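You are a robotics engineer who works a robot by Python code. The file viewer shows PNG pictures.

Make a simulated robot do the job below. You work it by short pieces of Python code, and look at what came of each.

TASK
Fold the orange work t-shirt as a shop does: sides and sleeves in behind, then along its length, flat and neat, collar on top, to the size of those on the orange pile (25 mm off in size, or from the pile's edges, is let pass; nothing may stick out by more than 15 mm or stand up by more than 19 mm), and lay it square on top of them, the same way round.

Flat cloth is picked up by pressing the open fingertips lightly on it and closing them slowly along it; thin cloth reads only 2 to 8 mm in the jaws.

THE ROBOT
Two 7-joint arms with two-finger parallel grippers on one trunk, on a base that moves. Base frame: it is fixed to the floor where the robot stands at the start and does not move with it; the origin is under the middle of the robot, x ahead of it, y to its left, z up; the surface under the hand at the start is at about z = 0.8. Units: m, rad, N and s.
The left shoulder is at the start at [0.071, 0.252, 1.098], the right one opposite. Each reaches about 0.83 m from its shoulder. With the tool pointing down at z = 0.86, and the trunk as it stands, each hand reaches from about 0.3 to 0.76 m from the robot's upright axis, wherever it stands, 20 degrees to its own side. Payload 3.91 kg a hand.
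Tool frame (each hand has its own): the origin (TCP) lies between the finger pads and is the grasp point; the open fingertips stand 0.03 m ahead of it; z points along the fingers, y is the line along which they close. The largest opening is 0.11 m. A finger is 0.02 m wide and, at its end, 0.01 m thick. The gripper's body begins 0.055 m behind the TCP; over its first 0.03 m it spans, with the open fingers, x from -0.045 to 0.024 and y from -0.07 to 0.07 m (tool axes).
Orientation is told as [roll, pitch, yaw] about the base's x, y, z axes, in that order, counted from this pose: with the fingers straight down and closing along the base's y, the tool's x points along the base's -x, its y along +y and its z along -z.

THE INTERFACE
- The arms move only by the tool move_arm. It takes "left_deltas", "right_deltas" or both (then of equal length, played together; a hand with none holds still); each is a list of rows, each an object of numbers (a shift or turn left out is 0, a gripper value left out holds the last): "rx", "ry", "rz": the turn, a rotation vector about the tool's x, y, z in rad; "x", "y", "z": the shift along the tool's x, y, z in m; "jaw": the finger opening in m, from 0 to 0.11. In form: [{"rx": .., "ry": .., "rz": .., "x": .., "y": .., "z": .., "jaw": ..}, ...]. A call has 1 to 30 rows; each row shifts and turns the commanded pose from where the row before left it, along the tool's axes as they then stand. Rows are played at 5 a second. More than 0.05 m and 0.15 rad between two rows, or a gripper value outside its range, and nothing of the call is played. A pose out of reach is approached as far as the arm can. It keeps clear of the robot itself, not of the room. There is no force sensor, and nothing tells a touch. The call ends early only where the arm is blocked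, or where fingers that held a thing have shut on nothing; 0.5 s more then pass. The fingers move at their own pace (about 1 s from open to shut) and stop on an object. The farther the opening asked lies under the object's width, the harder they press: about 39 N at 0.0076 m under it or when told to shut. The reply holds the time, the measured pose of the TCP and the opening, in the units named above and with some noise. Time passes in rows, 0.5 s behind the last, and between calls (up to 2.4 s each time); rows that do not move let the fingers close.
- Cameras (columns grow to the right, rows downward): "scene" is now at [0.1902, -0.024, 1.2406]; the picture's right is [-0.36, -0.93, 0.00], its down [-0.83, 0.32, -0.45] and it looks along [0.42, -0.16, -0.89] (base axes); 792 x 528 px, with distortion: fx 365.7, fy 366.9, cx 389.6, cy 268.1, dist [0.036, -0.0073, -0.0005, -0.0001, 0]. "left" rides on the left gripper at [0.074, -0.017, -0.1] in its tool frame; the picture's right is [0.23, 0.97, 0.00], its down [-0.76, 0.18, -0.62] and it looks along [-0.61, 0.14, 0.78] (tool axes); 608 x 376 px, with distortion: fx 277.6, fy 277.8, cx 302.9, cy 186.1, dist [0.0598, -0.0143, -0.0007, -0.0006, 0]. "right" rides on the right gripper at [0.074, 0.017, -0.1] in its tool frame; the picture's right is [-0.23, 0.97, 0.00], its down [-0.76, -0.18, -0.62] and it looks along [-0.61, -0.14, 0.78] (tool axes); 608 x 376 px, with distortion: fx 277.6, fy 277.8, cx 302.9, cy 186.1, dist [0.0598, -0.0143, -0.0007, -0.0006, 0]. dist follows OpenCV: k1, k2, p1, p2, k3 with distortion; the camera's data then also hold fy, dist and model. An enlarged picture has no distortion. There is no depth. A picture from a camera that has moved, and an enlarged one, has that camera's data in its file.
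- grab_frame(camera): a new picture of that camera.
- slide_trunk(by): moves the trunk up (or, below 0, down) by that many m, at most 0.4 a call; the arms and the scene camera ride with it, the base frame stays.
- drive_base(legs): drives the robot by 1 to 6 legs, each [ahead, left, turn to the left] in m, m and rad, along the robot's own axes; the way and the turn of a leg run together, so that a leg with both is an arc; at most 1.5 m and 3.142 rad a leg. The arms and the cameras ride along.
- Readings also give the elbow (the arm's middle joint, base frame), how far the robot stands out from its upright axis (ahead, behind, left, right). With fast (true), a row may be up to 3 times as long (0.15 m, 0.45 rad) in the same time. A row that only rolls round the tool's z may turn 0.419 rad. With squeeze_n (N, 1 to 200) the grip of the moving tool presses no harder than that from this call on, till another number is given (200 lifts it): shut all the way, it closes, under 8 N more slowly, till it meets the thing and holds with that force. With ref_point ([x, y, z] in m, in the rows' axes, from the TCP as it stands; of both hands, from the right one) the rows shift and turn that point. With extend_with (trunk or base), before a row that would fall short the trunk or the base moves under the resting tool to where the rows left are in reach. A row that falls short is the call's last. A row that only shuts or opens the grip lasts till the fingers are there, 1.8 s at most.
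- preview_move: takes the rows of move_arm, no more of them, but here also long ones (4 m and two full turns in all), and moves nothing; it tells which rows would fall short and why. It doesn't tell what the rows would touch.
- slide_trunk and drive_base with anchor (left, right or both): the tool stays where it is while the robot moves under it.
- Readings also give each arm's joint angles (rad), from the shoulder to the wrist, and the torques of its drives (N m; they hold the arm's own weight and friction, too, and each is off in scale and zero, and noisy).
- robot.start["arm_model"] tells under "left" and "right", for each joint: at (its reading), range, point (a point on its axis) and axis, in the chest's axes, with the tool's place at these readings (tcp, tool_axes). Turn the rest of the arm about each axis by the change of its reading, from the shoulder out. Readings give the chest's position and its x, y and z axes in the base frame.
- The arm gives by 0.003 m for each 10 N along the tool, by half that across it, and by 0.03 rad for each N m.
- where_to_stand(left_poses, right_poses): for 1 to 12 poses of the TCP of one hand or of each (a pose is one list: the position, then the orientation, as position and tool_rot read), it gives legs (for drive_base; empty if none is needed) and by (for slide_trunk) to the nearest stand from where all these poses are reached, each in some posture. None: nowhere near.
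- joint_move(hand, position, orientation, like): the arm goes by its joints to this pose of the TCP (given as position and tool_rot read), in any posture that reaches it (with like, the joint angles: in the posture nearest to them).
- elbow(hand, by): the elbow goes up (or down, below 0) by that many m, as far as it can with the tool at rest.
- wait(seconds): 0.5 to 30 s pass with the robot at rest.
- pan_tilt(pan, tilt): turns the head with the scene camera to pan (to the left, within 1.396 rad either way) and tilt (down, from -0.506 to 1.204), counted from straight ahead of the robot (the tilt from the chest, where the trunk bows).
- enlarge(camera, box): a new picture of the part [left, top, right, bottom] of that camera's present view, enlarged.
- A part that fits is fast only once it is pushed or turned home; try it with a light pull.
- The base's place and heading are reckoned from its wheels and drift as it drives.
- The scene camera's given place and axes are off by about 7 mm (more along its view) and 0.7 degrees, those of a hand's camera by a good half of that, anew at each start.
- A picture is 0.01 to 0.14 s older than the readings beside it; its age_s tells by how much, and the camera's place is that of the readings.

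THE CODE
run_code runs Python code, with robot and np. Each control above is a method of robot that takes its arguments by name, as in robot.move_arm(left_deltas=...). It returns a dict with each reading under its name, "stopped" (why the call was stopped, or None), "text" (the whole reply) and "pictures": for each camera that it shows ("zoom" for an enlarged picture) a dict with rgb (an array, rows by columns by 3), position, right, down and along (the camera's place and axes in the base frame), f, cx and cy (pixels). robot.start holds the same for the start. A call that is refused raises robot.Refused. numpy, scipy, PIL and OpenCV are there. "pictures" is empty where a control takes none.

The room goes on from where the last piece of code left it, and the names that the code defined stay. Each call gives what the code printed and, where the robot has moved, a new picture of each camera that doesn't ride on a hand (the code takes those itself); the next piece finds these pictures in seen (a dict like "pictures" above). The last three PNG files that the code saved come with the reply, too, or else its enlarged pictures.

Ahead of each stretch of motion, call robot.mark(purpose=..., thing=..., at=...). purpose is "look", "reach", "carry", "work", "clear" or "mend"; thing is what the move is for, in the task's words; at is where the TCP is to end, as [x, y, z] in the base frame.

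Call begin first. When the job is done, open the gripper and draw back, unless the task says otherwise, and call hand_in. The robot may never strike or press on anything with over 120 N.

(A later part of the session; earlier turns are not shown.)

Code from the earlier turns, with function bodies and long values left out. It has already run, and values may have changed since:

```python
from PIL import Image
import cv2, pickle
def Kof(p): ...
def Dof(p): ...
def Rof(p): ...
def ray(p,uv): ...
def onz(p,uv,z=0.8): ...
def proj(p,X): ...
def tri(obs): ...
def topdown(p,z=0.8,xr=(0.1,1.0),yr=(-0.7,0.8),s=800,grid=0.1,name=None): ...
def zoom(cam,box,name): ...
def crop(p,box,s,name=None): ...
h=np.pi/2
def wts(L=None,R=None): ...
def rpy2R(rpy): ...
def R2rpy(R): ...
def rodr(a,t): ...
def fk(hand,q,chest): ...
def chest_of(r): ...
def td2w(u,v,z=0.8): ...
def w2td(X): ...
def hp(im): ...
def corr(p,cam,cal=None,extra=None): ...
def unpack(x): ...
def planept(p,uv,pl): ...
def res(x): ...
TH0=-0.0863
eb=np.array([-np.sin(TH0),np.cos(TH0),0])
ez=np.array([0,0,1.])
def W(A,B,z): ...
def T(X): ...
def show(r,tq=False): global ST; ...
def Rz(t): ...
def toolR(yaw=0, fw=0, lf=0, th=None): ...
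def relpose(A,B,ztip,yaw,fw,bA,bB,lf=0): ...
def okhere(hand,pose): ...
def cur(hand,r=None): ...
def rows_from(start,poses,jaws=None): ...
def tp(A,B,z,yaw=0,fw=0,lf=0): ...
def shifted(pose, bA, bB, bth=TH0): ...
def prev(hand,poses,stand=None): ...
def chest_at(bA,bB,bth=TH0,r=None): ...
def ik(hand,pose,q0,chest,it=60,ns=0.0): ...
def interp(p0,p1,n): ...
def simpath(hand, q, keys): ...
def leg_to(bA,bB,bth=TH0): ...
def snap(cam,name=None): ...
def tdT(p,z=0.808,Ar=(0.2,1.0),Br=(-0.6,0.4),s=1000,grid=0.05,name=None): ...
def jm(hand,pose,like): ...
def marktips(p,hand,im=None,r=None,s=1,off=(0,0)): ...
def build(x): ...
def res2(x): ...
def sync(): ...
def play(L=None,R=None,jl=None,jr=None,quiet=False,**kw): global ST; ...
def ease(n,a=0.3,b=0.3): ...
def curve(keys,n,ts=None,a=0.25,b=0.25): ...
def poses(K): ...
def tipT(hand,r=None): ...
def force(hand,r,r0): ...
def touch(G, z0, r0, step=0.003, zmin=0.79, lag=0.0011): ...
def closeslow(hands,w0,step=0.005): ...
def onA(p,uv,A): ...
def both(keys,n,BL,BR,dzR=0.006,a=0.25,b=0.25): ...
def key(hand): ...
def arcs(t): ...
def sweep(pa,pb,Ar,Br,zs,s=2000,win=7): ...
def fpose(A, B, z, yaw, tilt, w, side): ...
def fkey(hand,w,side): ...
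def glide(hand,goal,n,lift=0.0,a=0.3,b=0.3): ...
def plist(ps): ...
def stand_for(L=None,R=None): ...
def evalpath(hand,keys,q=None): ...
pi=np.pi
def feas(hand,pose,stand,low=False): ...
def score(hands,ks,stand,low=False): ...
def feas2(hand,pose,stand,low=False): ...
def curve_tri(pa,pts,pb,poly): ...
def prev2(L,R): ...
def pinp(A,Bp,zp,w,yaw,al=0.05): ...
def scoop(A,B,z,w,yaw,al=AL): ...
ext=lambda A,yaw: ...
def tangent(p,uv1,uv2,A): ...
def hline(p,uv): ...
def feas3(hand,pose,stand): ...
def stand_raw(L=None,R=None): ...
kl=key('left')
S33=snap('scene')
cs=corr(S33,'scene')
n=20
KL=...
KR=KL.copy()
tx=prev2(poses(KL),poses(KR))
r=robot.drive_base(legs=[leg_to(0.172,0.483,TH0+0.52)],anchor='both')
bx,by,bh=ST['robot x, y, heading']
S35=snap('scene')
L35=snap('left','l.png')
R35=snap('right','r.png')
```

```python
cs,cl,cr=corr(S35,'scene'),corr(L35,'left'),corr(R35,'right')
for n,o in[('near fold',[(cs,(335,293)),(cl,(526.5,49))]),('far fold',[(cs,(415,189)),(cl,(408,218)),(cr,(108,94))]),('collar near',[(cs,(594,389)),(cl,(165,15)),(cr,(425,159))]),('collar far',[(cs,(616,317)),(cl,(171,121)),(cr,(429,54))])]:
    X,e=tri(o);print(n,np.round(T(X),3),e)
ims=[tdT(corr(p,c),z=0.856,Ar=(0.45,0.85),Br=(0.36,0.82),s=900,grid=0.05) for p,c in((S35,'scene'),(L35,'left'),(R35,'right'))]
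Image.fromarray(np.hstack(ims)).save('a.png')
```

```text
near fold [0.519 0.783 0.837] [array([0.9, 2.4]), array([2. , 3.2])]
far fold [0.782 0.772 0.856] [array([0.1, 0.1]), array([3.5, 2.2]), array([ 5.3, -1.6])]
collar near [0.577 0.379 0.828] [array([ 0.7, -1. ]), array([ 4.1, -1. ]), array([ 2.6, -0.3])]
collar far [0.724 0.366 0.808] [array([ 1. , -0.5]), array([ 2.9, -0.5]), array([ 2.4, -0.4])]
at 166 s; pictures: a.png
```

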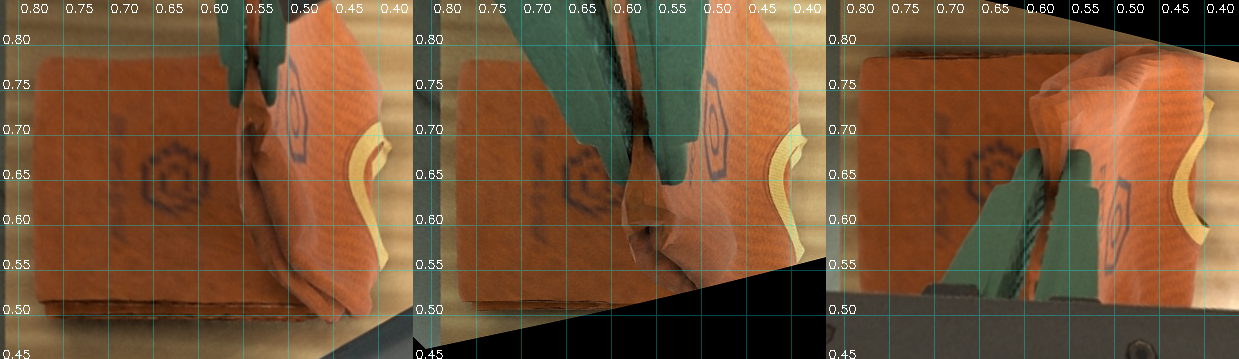

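```python
kl=key('left');kr=key('right');kr[3]%=2*pi
n=14
KL=curve([kl,[0.556,0.64,1.018,0,0,-0.15],[0.556,0.715,0.953,0,0,-0.27],[0.556,0.755,0.892,0,0,-0.35]],n,a=0.2,b=0.4)
KR=KL.copy();KR[:,0]+=0.1955;KR[:,1]+=0.001;KR[:,2]+=0.005;KR[:,3]=pi;KR[:,4]=np.linspace(0.125,0.2,n);KR[:,5]=np.interp(KL[:,5],[-0.35,kl[5]],[-0.1,kr[5]])
tx=prev2(poses(KL)+[tp(0.556,0.765,0.88,0,0,-0.35)],poses(KR)+[tp(0.7515,0.766,0.885,pi,0.2,-0.1)]);print(tx)
if tx.startswith('every'):
    r=play(poses(KL),poses(KR))
    S36=snap('scene');L36=snap('left','l.png');R36=snap('right','r.png')
    tdT(corr(S36,'scene'),z=0.875,Ar=(0.45,0.85),Br=(0.36,0.84),s=1800,grid=0.05,name='a.png')
```

```text
every row is in reach
t 170.4 stopped None base [0.2137, 0.4656, 0.425] chest [0.2327, 0.4752, 1.2124] [0.8636, 0.3899, -0.3197]
  left ABz [0.5561 0.7652 0.9207] rot [-0.342, -0.002, -0.085] w 0.007 q [1.714, 0.466, -1.63, 1.573, 1.7, -1.239, 0.545] 
  right ABz [0.7447 0.7591 0.927 ] rot [0.103, 0.202, 3.073] w 0.0073 q [1.758, -0.113, -1.651, 0.609, 1.318, -1.454, -1.878]
at 171 s; pictures: scene, l.png, r.png, a.png
```

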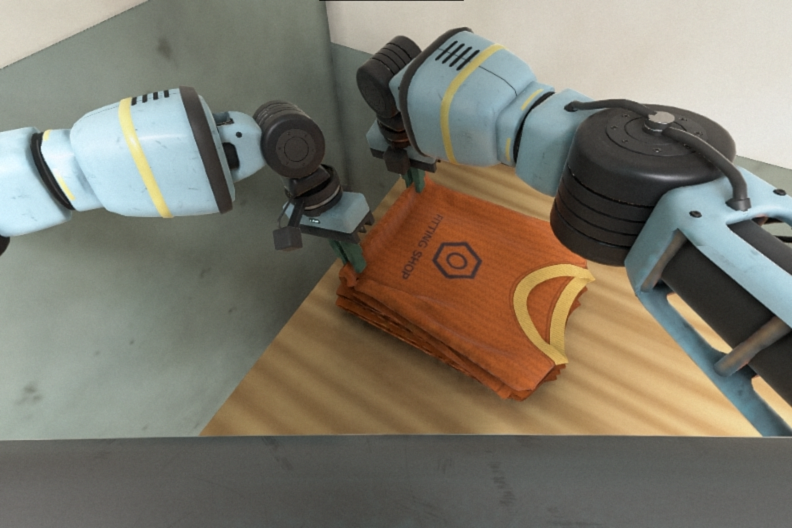

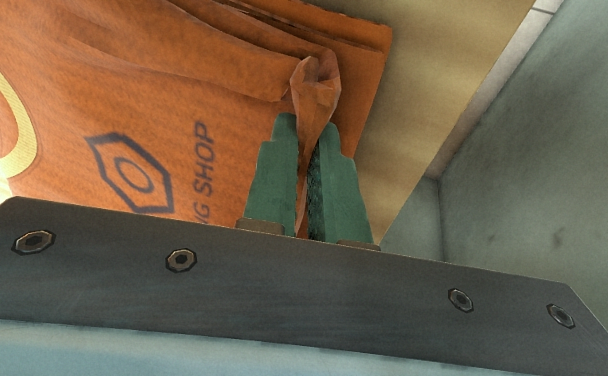

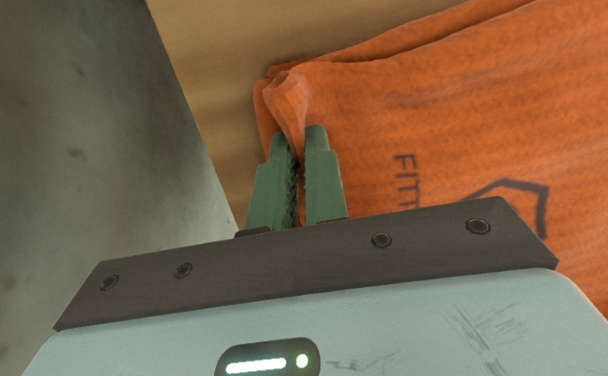

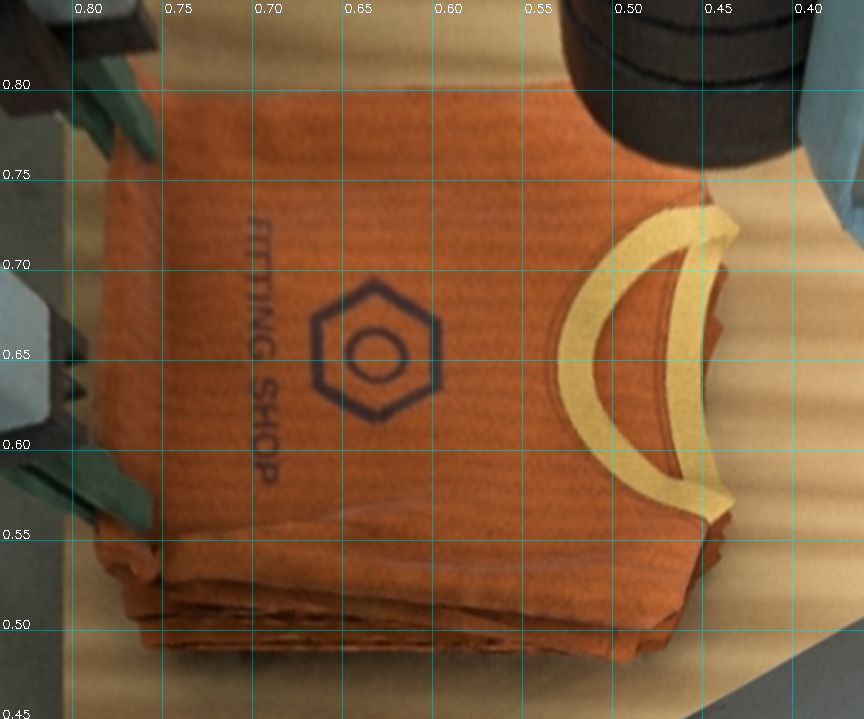

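```python
za=zoom('scene',[440,290,600,410],'a.png');zb=zoom('scene',[320,230,480,370],'b.png');zc=zoom('left',[150,0,420,170],'c.png')
```

```text
at 174 s; pictures: a.png, b.png, c.png
```

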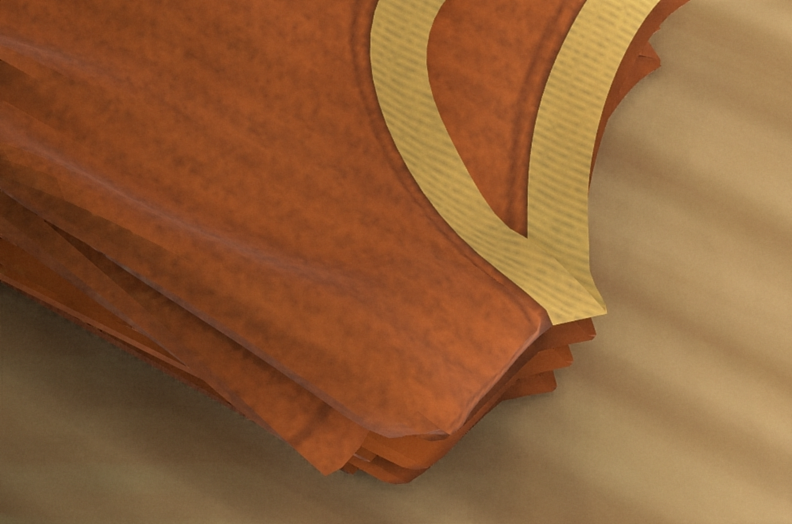

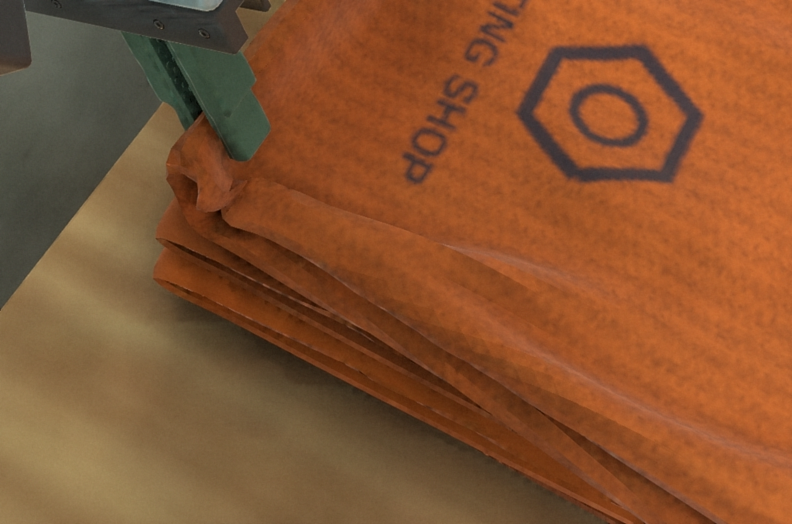

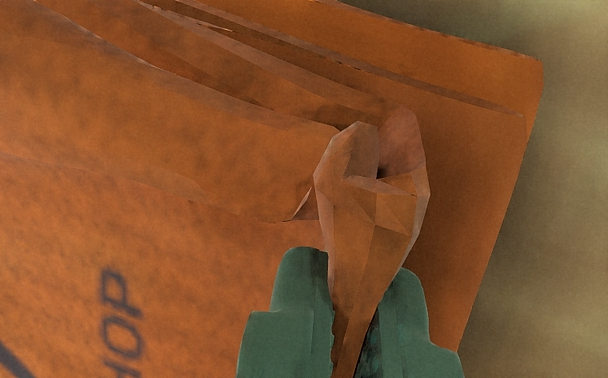

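```python
a0,b0_=list(KL[-1]),list(KR[-1])
KL=curve([a0,[0.556,0.758,0.879,0,0,-0.38]],3,a=0);KR=curve([b0_,[0.7515,0.759,0.884,pi,0.2,-0.1]],3,a=0)
r=play(poses(KL),poses(KR),quiet=True)
robot.mark(purpose="clear",thing="folded orange work t-shirt",at=list(tp(0.55,0.78,0.99,0,0,0)[0]))
KL=np.array([[0.556,0.762,0.881,0,0,-0.38],[0.556,0.767,0.884,0,0,-0.38]]+list(curve([[0.556,0.767,0.884,0,0,-0.38],[0.556,0.788,0.896,0,0,-0.33],[0.556,0.795,0.925,0,0,-0.2],[0.55,0.78,0.99,0,0,0.0]],9,a=0.5)))
KR=np.array([[0.7515,0.763,0.886,pi,0.2,-0.08],[0.7515,0.768,0.888,pi,0.2,-0.05]]+list(curve([[0.7515,0.768,0.888,pi,0.2,-0.05],[0.7515,0.789,0.899,pi,0.2,0.03],[0.75,0.795,0.93,pi,0.2,0.1],[0.745,0.78,0.995,pi,0.15,0.15]],9,a=0.5)))
tx=prev2(poses(KL),poses(KR));print(tx)
if tx.startswith('every'):
    js=[0.026]*7+[0.035,0.045,0.055,0.06]
    r=play(poses(KL),poses(KR),js,js)
    S37=snap('scene');L37=snap('left','l.png');R37=snap('right','r.png');za=zoom('scene',[310,160,630,420],'a.png')
```

```text
every row is in reach
t 180.1 stopped None base [0.2137, 0.4657, 0.425] chest [0.2331, 0.4752, 1.212] [0.8632, 0.3899, -0.3208]
  left ABz [0.5502 0.7797 1.0196] rot [-0.002, 0.0, -0.082] w 0.06 q [1.984, 0.414, -1.67, 1.693, 1.644, -1.497, 0.766] 
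  right ABz [0.7401 0.775  1.0248] rot [-0.154, 0.148, 3.03] w 0.0595 q [1.885, 0.068, -1.525, 0.92, 1.417, -1.422, -1.759]
at 180 s; pictures: scene, l.png, r.png, a.png
```

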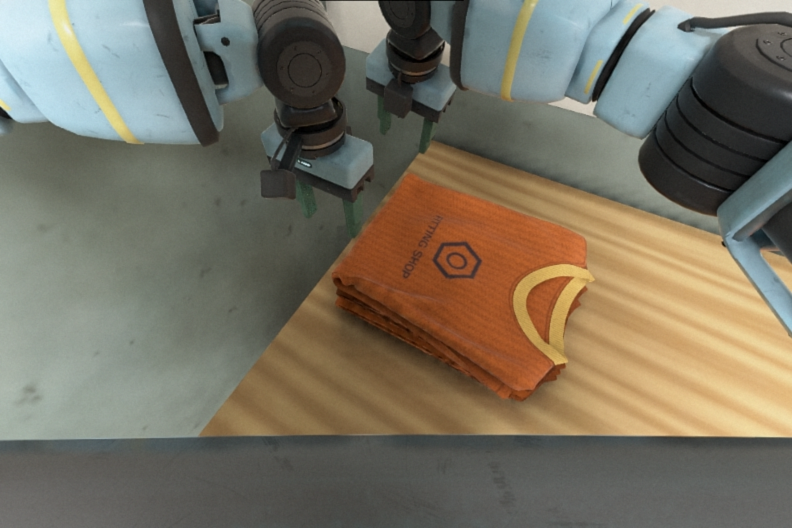

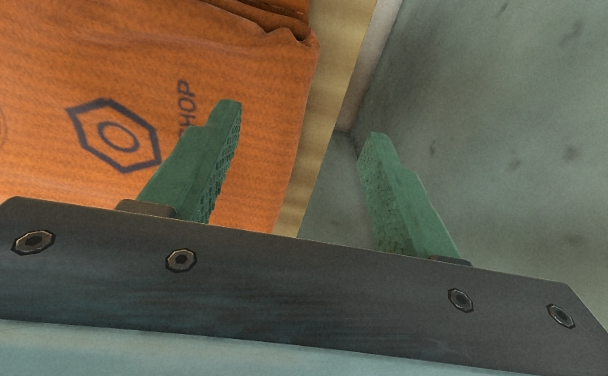

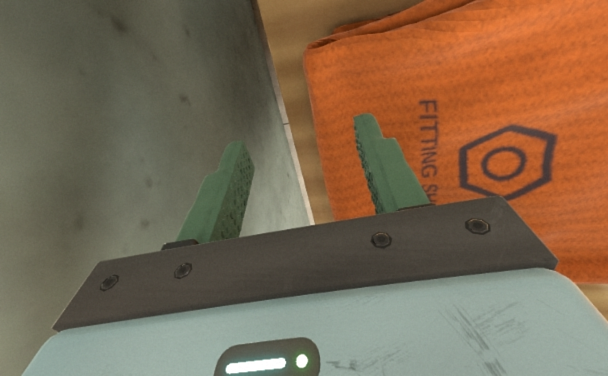

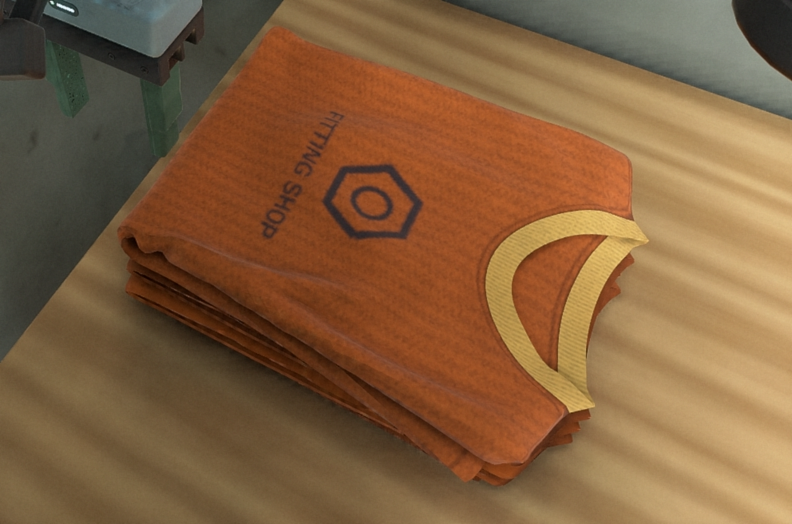

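```python
zl_=zoom('left',[0,0,340,220],'b.png');zr_=zoom('right',[280,0,608,300],'c.png')
cs,cl,cr=corr(za,'scene'),corr(L37,'left'),corr(R37,'right')
for n,o in[('logo',[(cs,(371,203)),(cl,(116,136)),(cr,(503.5,161))]),('near fold corner',[(cs,(119,232)),(cl,(318,42))]),('far fold corner',[(cs,(274,27)),(cr,(304,55))]),('F of text',[(cs,(341,113)),(cr,(436,100))]),('P of text',[(cs,(264,236)),(cl,(180,81))])]:
    X,e=tri(o);print(n,np.round(T(X),3),e)
tdT(cs,z=0.878,Ar=(0.46,0.84),Br=(0.39,0.82),s=2000,grid=0.02,name='a.png')
```

```text
logo [0.65  0.63  0.878] [array([0.6, 0.2]), array([4.8, 0.5]), array([4.3, 1. ])]
near fold corner [0.527 0.786 0.888] [array([ 1.1, -0.5]), array([ 0.9, -1. ])]
far fold corner [0.778 0.787 0.892] [array([-1.7, -0.6]), array([ 1.9, -1.1])]
F of text [0.72  0.689 0.884] [array([0., 0.]), array([-0.,  0.])]
P of text [0.579 0.688 0.886] [array([ 1.2, -1.7]), array([ 0.6, -2. ])]
at 180 s; pictures: b.png, c.png, a.png
```

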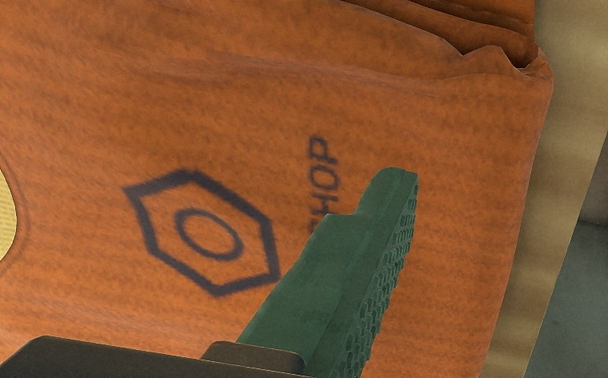

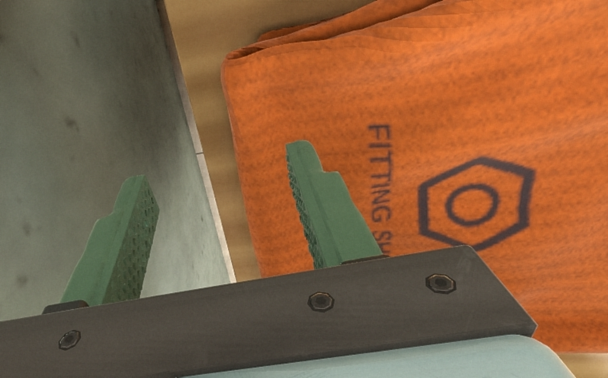

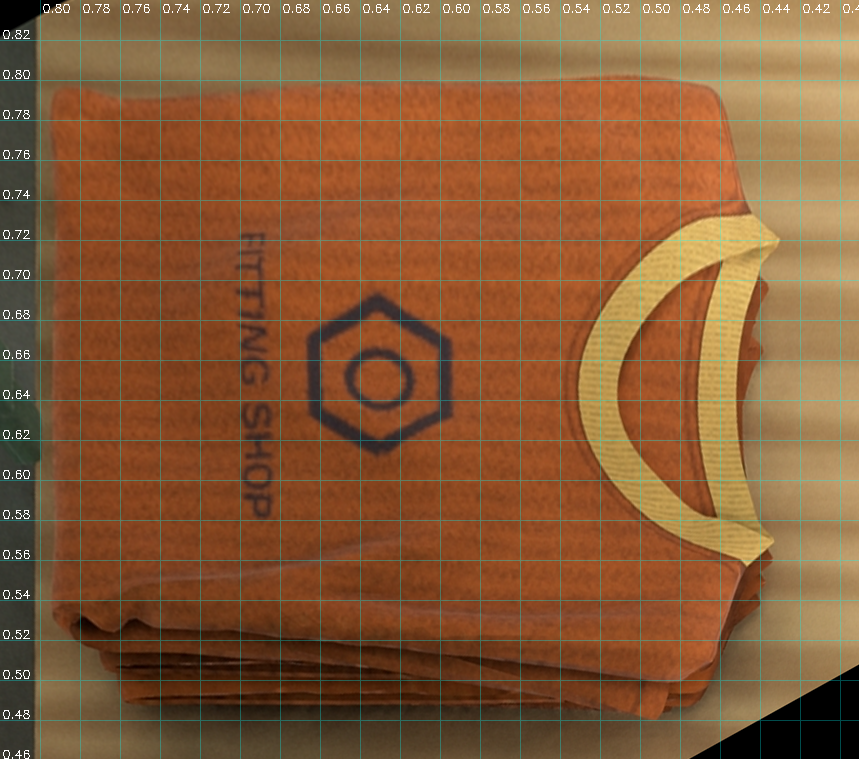

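```python
robot.mark(purpose="work",thing="folded orange work t-shirt: square up its sides",at=list(tp(0.47,0.52,0.86,0)[0]))
kl=key('left');kr=key('right');kr[3]%=2*pi
n=11
KL=curve([kl,[0.475,0.53,0.965,0,0,0]],n);KR=curve([kr,[0.775,0.53,0.97,pi,0.05,0]],n)
tx=prev2(poses(KL),poses(KR));print(tx)
if tx.startswith('every'):
    r=play(poses(KL),poses(KR),0.08,0.08)
    S38=snap('scene');L38=snap('left','l.png');R38=snap('right','r.png')
```

```text
every row is in reach
t 182.7 stopped None base [0.2137, 0.4656, 0.425] chest [0.2329, 0.4752, 1.2121] [0.8633, 0.3899, -0.3203]
  left ABz [0.4755 0.5294 0.9956] rot [0.0, 0.004, -0.086] w 0.08 q [1.953, -0.105, -1.674, 1.833, 1.6, -1.452, 1.422] 
  right ABz [0.7732 0.529  1.0004] rot [0.0, 0.052, 3.056] w 0.0795 q [1.852, 0.737, -1.55, 1.557, 1.485, -1.548, -1.81]
at 183 s; pictures: scene, l.png, r.png
```

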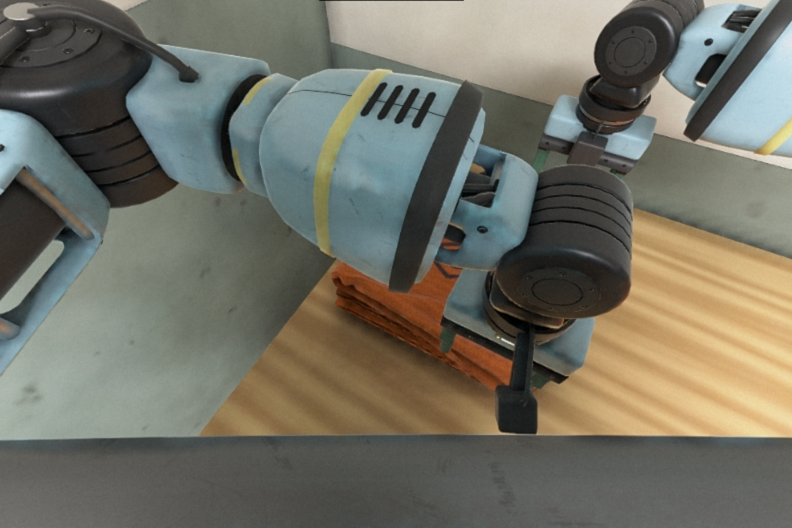

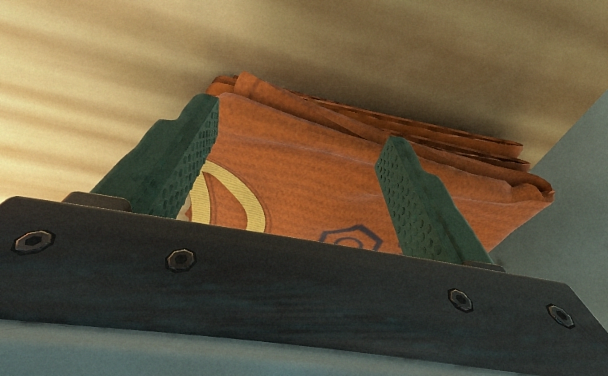

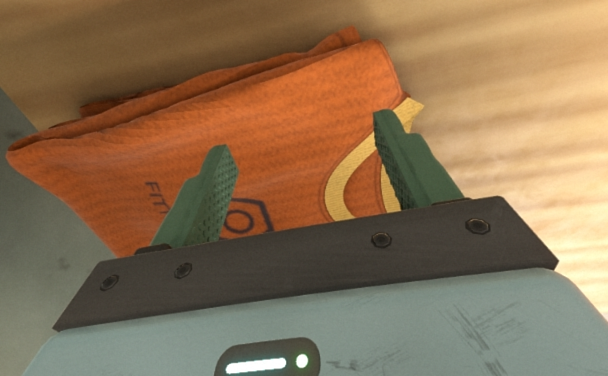

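```python
zl2=zoom('left',[190,40,400,170],'a.png');zr2=zoom('right',[230,0,440,130],'b.png')
x=tdT(corr(L38,'left'),z=0.87,Ar=(0.46,0.66),Br=(0.40,0.82),s=2000,grid=0.02);y=tdT(corr(R38,'right'),z=0.875,Ar=(0.64,0.84),Br=(0.40,0.82),s=2000,grid=0.02)
Image.fromarray(np.vstack([y,x])).save('c.png')
print(T(corr(L38,'left')['position']),T(corr(R38,'right')['position']),T(cs['position']))
```

```text
[0.40822376 0.51413669 1.08592912] [0.8411485  0.51093975 1.10968369] [0.30455088 0.55651435 1.36515724]
at 183 s; pictures: a.png, b.png, c.png
```

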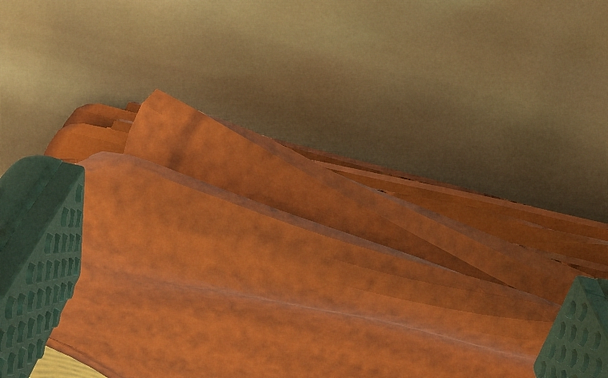

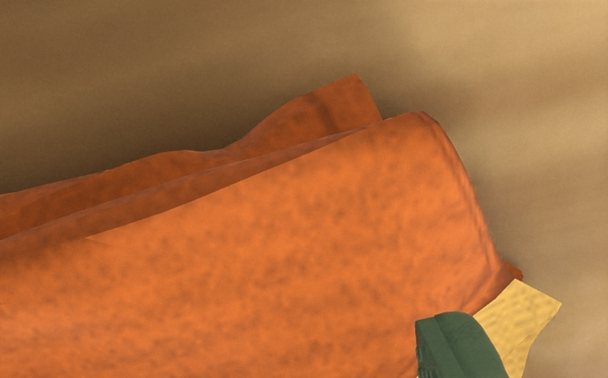

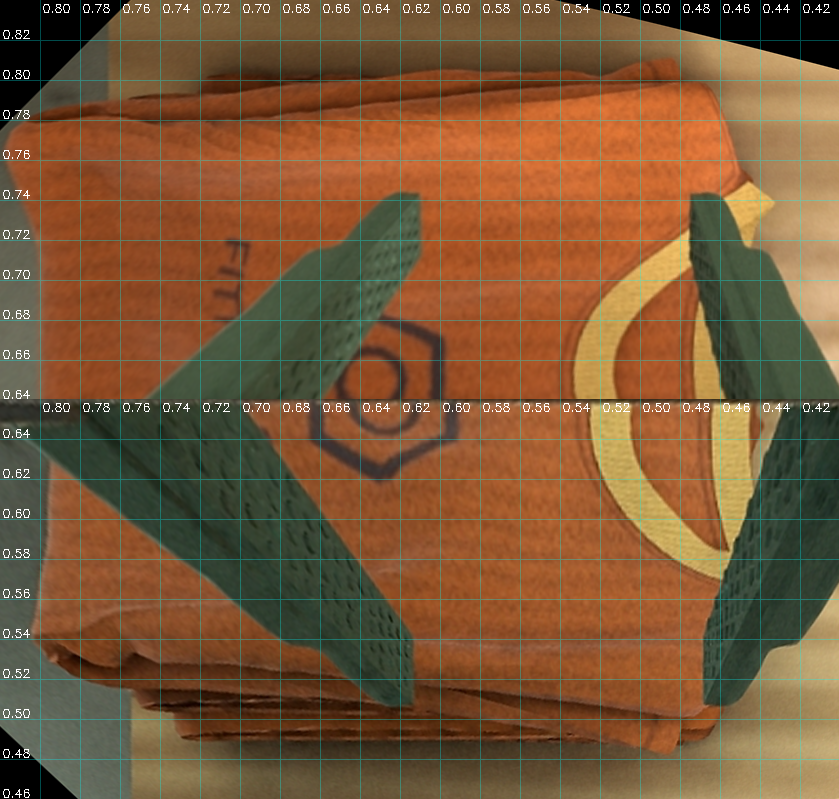

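```python
robot.mark(purpose="mend",thing="folded orange work t-shirt, far hem corner sticking out",at=list(tp(0.804,0.536,0.866,pi)[0]))
kr=key('right');kr[3]%=2*pi
K=list(curve([kr,[0.826,0.536,0.915,pi,0,0],[0.829,0.536,0.85,pi,0,0]],7))+[[a_,0.536,z_,pi,0,0] for a_,z_ in[(0.823,0.847),(0.818,0.848),(0.814,0.852),(0.810,0.856),(0.806,0.861),(0.803,0.865),(0.803,0.865),(0.809,0.866),(0.818,0.872),(0.822,0.895),(0.815,0.93),(0.80,0.96),(0.79,0.975)]]
tx=prev('right',poses(K));print(tx)
if tx.startswith('every'):
    r=play(None,poses(K),None,0.068)
    R39=snap('right','r.png');zr2=zoom('right',[200,0,440,150],'b.png')
    tdT(corr(R39,'right'),z=0.875,Ar=(0.68,0.84),Br=(0.40,0.82),s=2400,grid=0.02,name='c.png')
```

```text
every row is in reach
t 187.1 stopped None base [0.2137, 0.4657, 0.425] chest [0.2328, 0.4754, 1.2121] [0.8634, 0.3898, -0.3204]
  left ABz [0.475  0.5297 0.9951] rot [-0.002, 0.004, -0.087] w 0.08 q [1.953, -0.103, -1.674, 1.836, 1.6, -1.45, 1.422] 
  right ABz [0.7895 0.535  1.0055] rot [-0.002, 0.005, 3.054] w 0.0675 q [1.852, 0.691, -1.531, 1.431, 1.531, -1.574, -1.89]
at 187 s; pictures: scene, r.png, b.png, c.png
```

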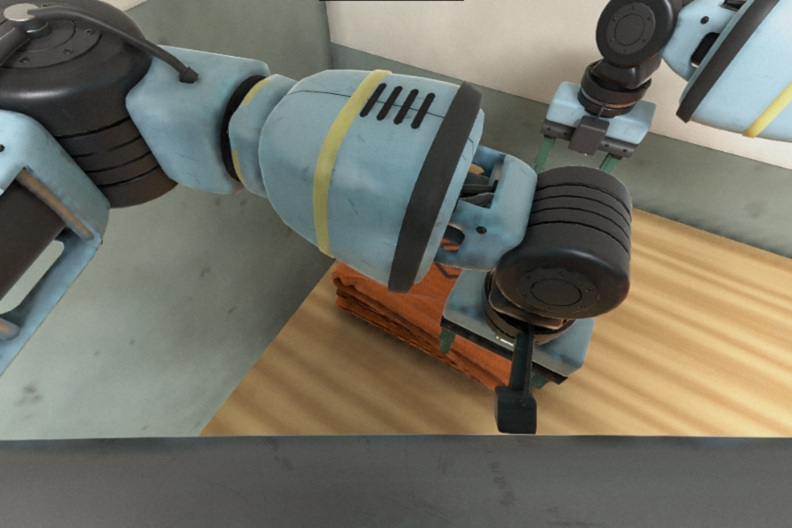

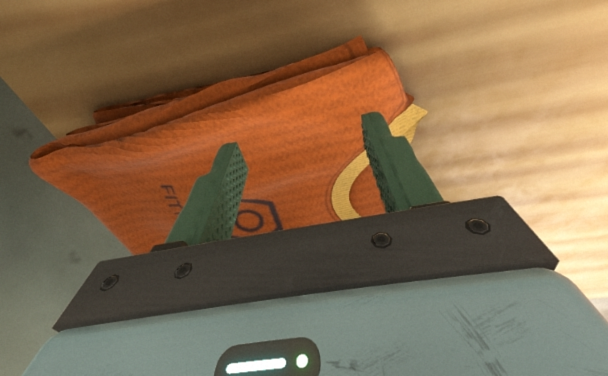

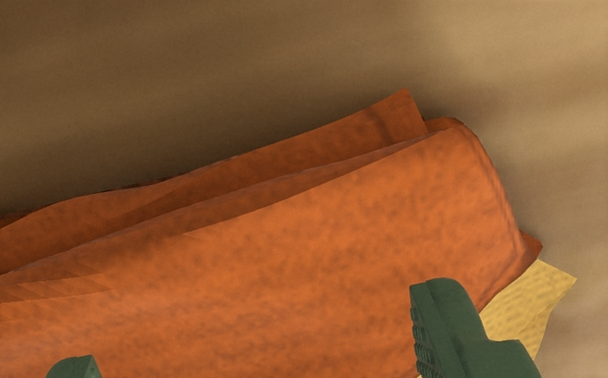

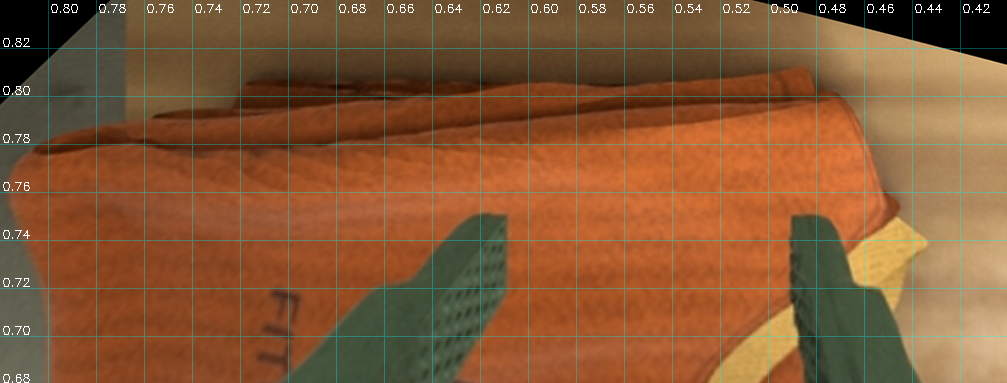

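```python
robot.mark(purpose="look",thing="folded orange work t-shirt, layers at the collar end",at=list(tp(0.65,0.385,0.875,h,0,0.75)[0]))
kr=key('right');kr[3]%=2*pi
K=curve([kr,[0.72,0.43,0.95,2.2,0,0.4],[0.65,0.385,0.875,h,0,0.75]],17,a=0.15,b=0.2)
tx=prev('right',poses(K));print(tx)
if tx.startswith('every'):
    r=play(None,poses(K),None,0.11)
    R40=snap('right','r.png')
```

```text
every row is in reach
t 191.0 stopped None base [0.2137, 0.4657, 0.425] chest [0.2329, 0.4755, 1.2122] [0.8634, 0.3898, -0.3202]
  left ABz [0.4751 0.5298 0.9952] rot [-0.002, 0.004, -0.087] w 0.08 q [1.953, -0.103, -1.674, 1.836, 1.6, -1.45, 1.422] 
  right ABz [0.6496 0.3645 0.8972] rot [-0.002, -0.752, 1.48] w 0.11 q [1.326, 1.576, -1.59, 2.128, 1.909, -0.459, -0.937]
at 191 s; pictures: scene, r.png
```

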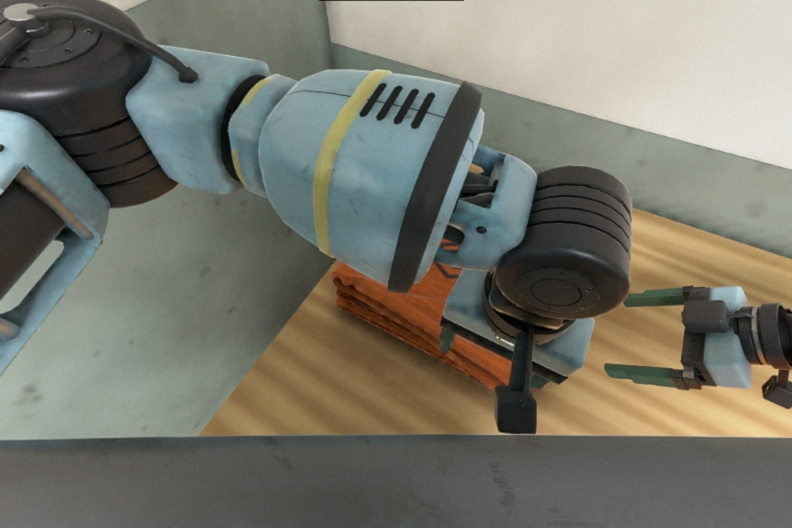

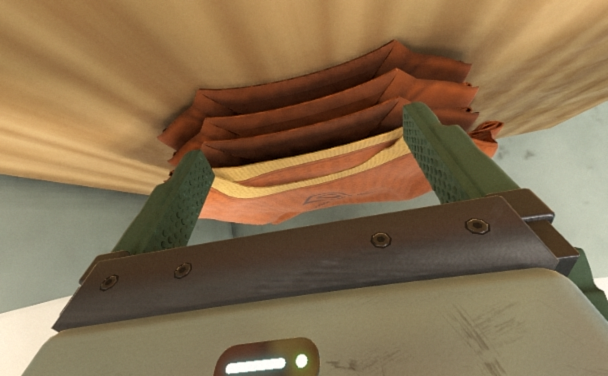

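```python
r=robot.move_arm(right_deltas=[{'jaw':0.0}]);show(r)
def upright(p,name,hfov=None,W_=1100,H_=600,centre=None):
    # re-render a picture with the world's up upward
    c=np.array(p['position']);al=(centre-c)/np.linalg.norm(centre-c);rt=np.cross(al,ez);rt/=np.linalg.norm(rt);dn=np.cross(al,rt)
    f=W_/2/np.tan(hfov/2);u,v=np.meshgrid(np.arange(W_)-W_/2,np.arange(H_)-H_/2)
    X=c+al+u.ravel()[:,None]/f*rt+v.ravel()[:,None]/f*dn
    uv=proj(p,X).astype(np.float32).reshape(H_,W_,2);im=cv2.remap(p['rgb'],uv[...,0],uv[...,1],cv2.INTER_CUBIC)
    im=(255*(im/255.)**0.7).astype(np.uint8)
    if name:Image.fromarray(im).save(name)
    return dict(rgb=im,position=c,right=rt,down=dn,along=al,f=f,cx=W_/2,cy=H_/2)
R41=snap('right')
zn=zoom('right',[370,70,530,190],'x.png');zf=zoom('right',[130,100,290,230],'x.png')
Un=upright(corr(zn,'right'),'a.png',0.45,1000,600,W(0.54,0.47,0.862));Uf=upright(corr(zf,'right'),'b.png',0.5,1000,600,W(0.755,0.47,0.866))
Ua=upright(corr(R41,'right'),'c.png',1.3,1200,500,W(0.65,0.47,0.862))
```

```text
t 192.1 stopped None base [0.2137, 0.4657, 0.425] chest [0.2329, 0.4754, 1.2122] [0.8634, 0.3899, -0.3203]
  left ABz [0.4751 0.5297 0.9952] rot [-0.002, 0.004, -0.087] w 0.08 q [1.953, -0.103, -1.674, 1.836, 1.6, -1.45, 1.422] 
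  right ABz [0.6502 0.3648 0.897 ] rot [-0.003, -0.754, 1.489] w 0.0 q [1.326, 1.574, -1.588, 2.122, 1.92, -0.464, -0.953]
at 192 s; pictures: scene, a.png, b.png, c.png
```

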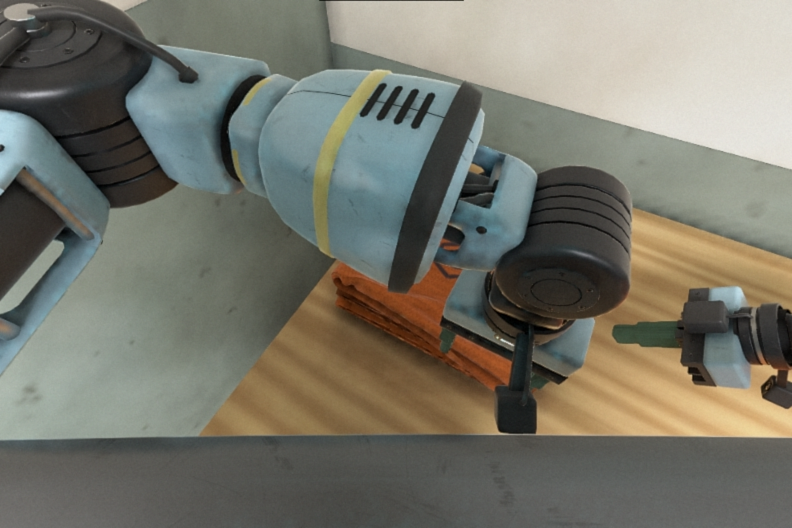

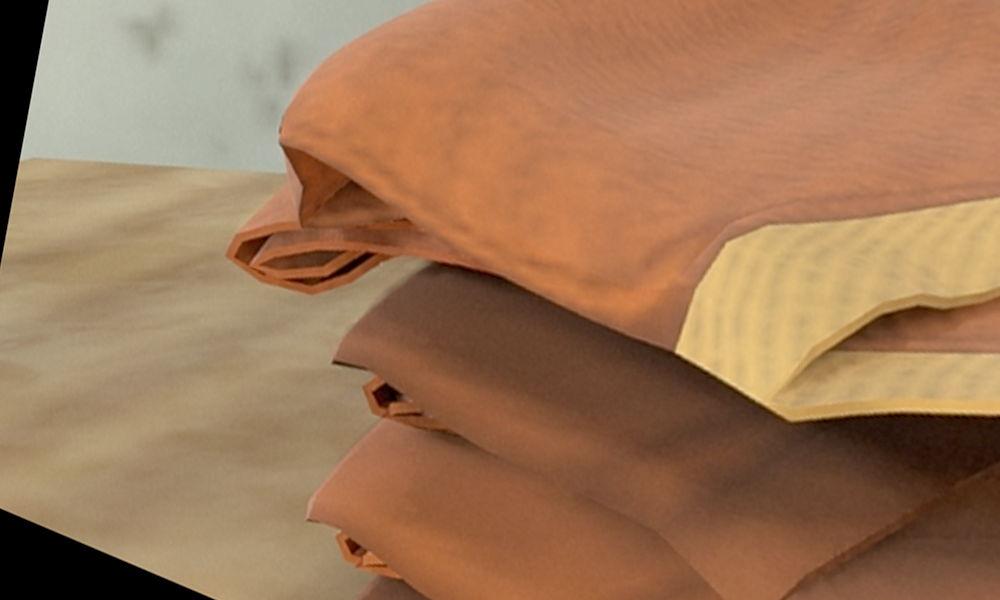

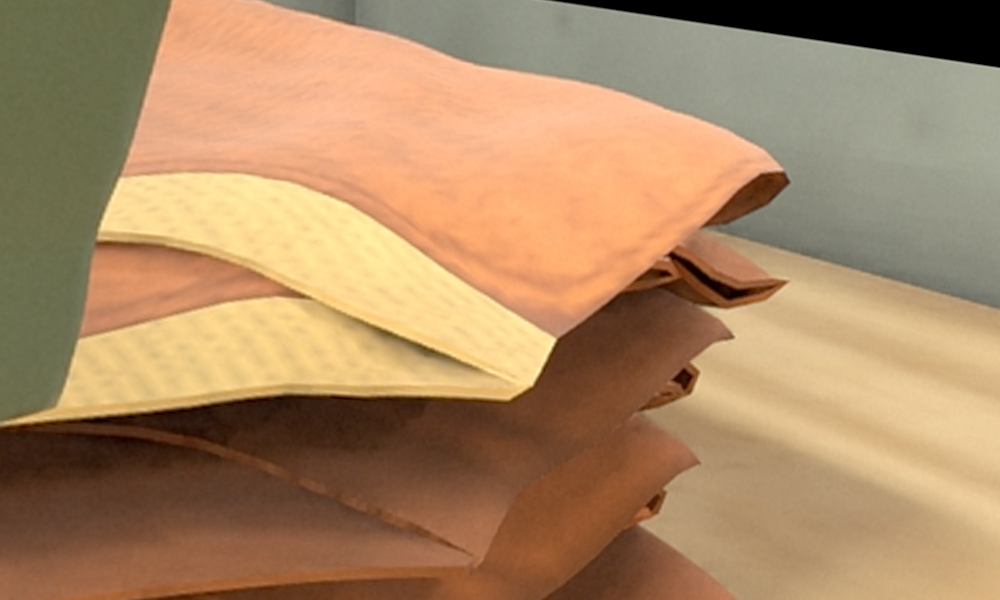

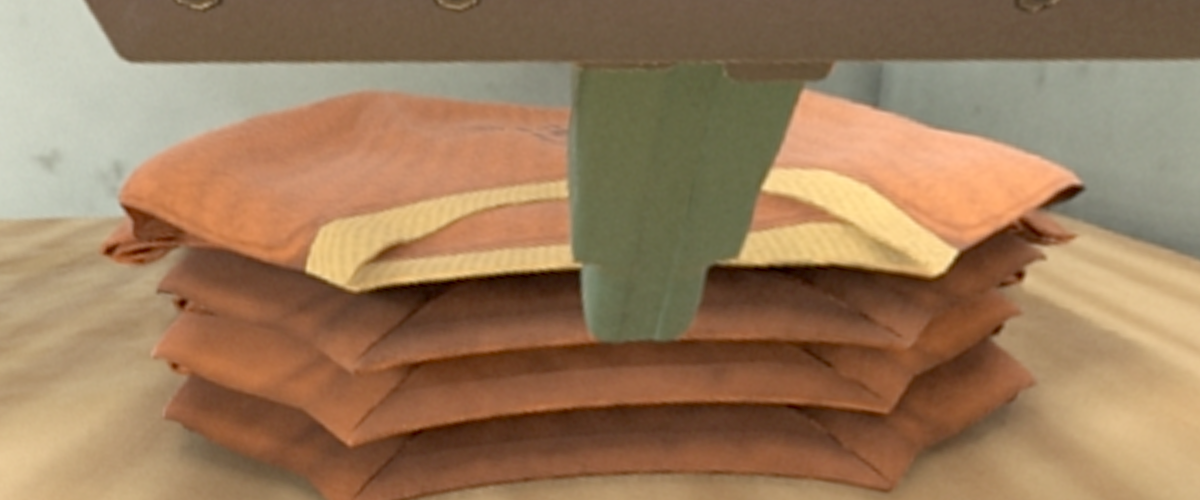

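```python
cl2,cr2,cza=corr(zl2,'left'),corr(zr2,'right'),corr(za,'scene')
for n,o in[('hem near',[(Un,(228,255)),(cl2,(157,89)),(cza,(468,482))]),('shoulder near',[(Un,(281,137)),(cl2,(105,153)),(cza,(510,463))]),('collar near',[(Un,(790,420)),(cza,(595,406))]),('hem far',[(Uf,(787,283)),(cr2,(408,90))]),('shoulder far',[(Uf,(789,180)),(cr2,(447,128))]),('collar far',[(Uf,(513,401)),(cr2,(577,278)),(cza,(649,241))])]:
    X,e=tri(o);print(n,np.round(T(X),3),e)
def onB(p,uv,B):
    d=ray(p,uv);o=np.array(p['position']);return T(o+d*(B-o@eb)/(d@eb))
for n,p,uv in[('pile near sh top',Un,(334,361)),('pile near sh mid',Un,(307,519)),('pile far sh top',Uf,(733,337)),('pile far sh mid',Uf,(700,463)),('pile near bot',Ua,(163,413)),('pile far bot',Ua,(1037,380))]:
    print(n,[np.round(onB(p,uv,B),3) for B in(0.463,0.47)])
print('ridge near',[np.round(onB(Ua,(370,92),B),3) for B in(0.55,0.6,0.65,0.7,0.77)]);print('far top',[np.round(onB(Ua,(810,92),B),3) for B in(0.55,0.6,0.65,0.7,0.77)])
print(T(Ua['position']))
```

```text
hem near [0.489 0.487 0.859] [array([-34. ,   8.9]), array([ 8.7, 13.2]), array([ 1.3, -1.4])]
shoulder near [0.505 0.474 0.877] [array([-35. ,  11.2]), array([-6.7, 18.2]), array([-5.6, -1.1])]
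collar near [0.582 0.429 0.862] [array([-32.8,  12.9]), array([ 0.2, -4.8])]
hem far [0.81  0.481 0.861] [array([-9.6, -1.1]), array([ 2.4, -4.9])]
shoulder far [0.802 0.473 0.879] [array([-18.5,  -2.3]), array([ 4.8, -9.2])]
collar far [0.733 0.427 0.864] [array([-7. ,  6.5]), array([ 4.6, -0.7]), array([-1.3, -1.5])]
pile near sh top [array([0.522, 0.463, 0.854]), array([0.518, 0.47 , 0.852])]
pile near sh mid [array([0.518, 0.463, 0.834]), array([0.514, 0.47 , 0.831])]
pile far sh top [array([0.789, 0.463, 0.858]), array([0.794, 0.47 , 0.856])]
pile far sh mid [array([0.784, 0.463, 0.84 ]), array([0.789, 0.47 , 0.838])]
pile near bot [array([0.518, 0.463, 0.816]), array([0.515, 0.47 , 0.813])]
pile far bot [array([0.792, 0.463, 0.817]), array([0.797, 0.47 , 0.814])]
ridge near [array([0.568, 0.55 , 0.905]), array([0.558, 0.6  , 0.903]), array([0.548, 0.65 , 0.9  ]), array([0.538, 0.7  , 0.897]), array([0.524, 0.77 , 0.893])]
far top [array([0.741, 0.55 , 0.905]), array([0.758, 0.6  , 0.902]), array([0.775, 0.65 , 0.899]), array([0.793, 0.7  , 0.896]), array([0.817, 0.77 , 0.892])]
[0.63125267 0.23701252 0.92269669]
at 192 s; pictures: none, as the robot has not moved
```

```python
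pl=snap('left','l.png'); pr=snap('right','r.png'); ps=snap('scene','s.png')
```

```text
at 192 s; pictures: l.png, r.png, s.png
```

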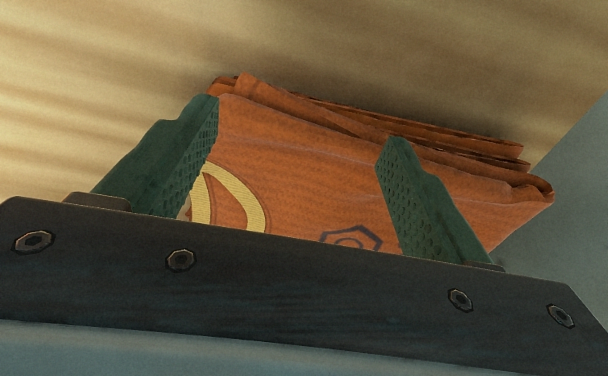

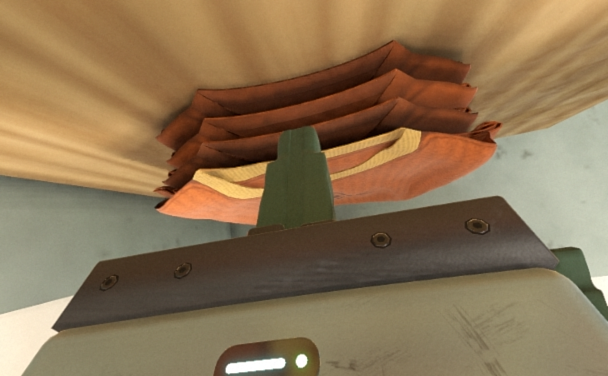

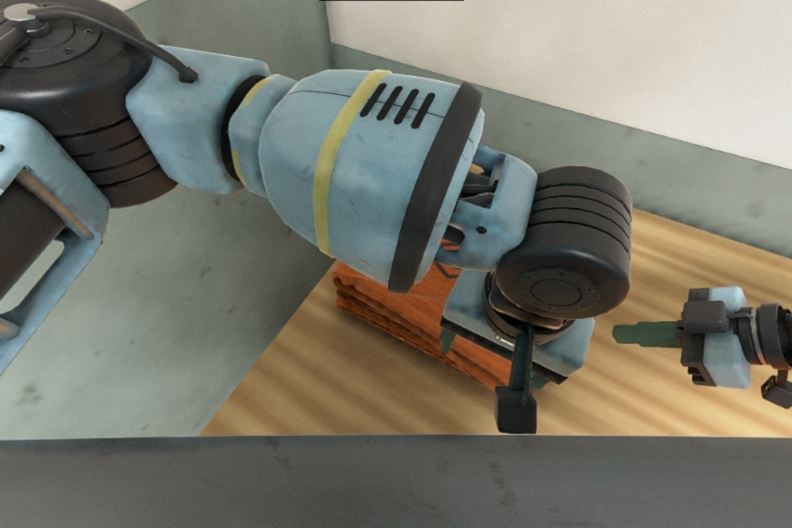

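```python
zl=zoom('left',[190,40,400,170],'zl.png')
zr=zoom('right',[140,20,520,255],'zr.png')
u=upright(corr(zr,'right'),'ur.png',hfov=1.25,W_=1400,H_=700,centre=W(0.65,0.47,0.85))
ul=upright(corr(pl,'left'),'ul.png',hfov=1.5,W_=1400,H_=800,centre=W(0.52,0.58,0.86))
print(T(np.array(pl['position'])),T(np.array(pr['position'])))
```

```text
[0.40038387 0.51171462 1.095     ] [0.63216894 0.24229018 0.9184    ]
at 192 s; pictures: zr.png, ur.png, ul.png
```

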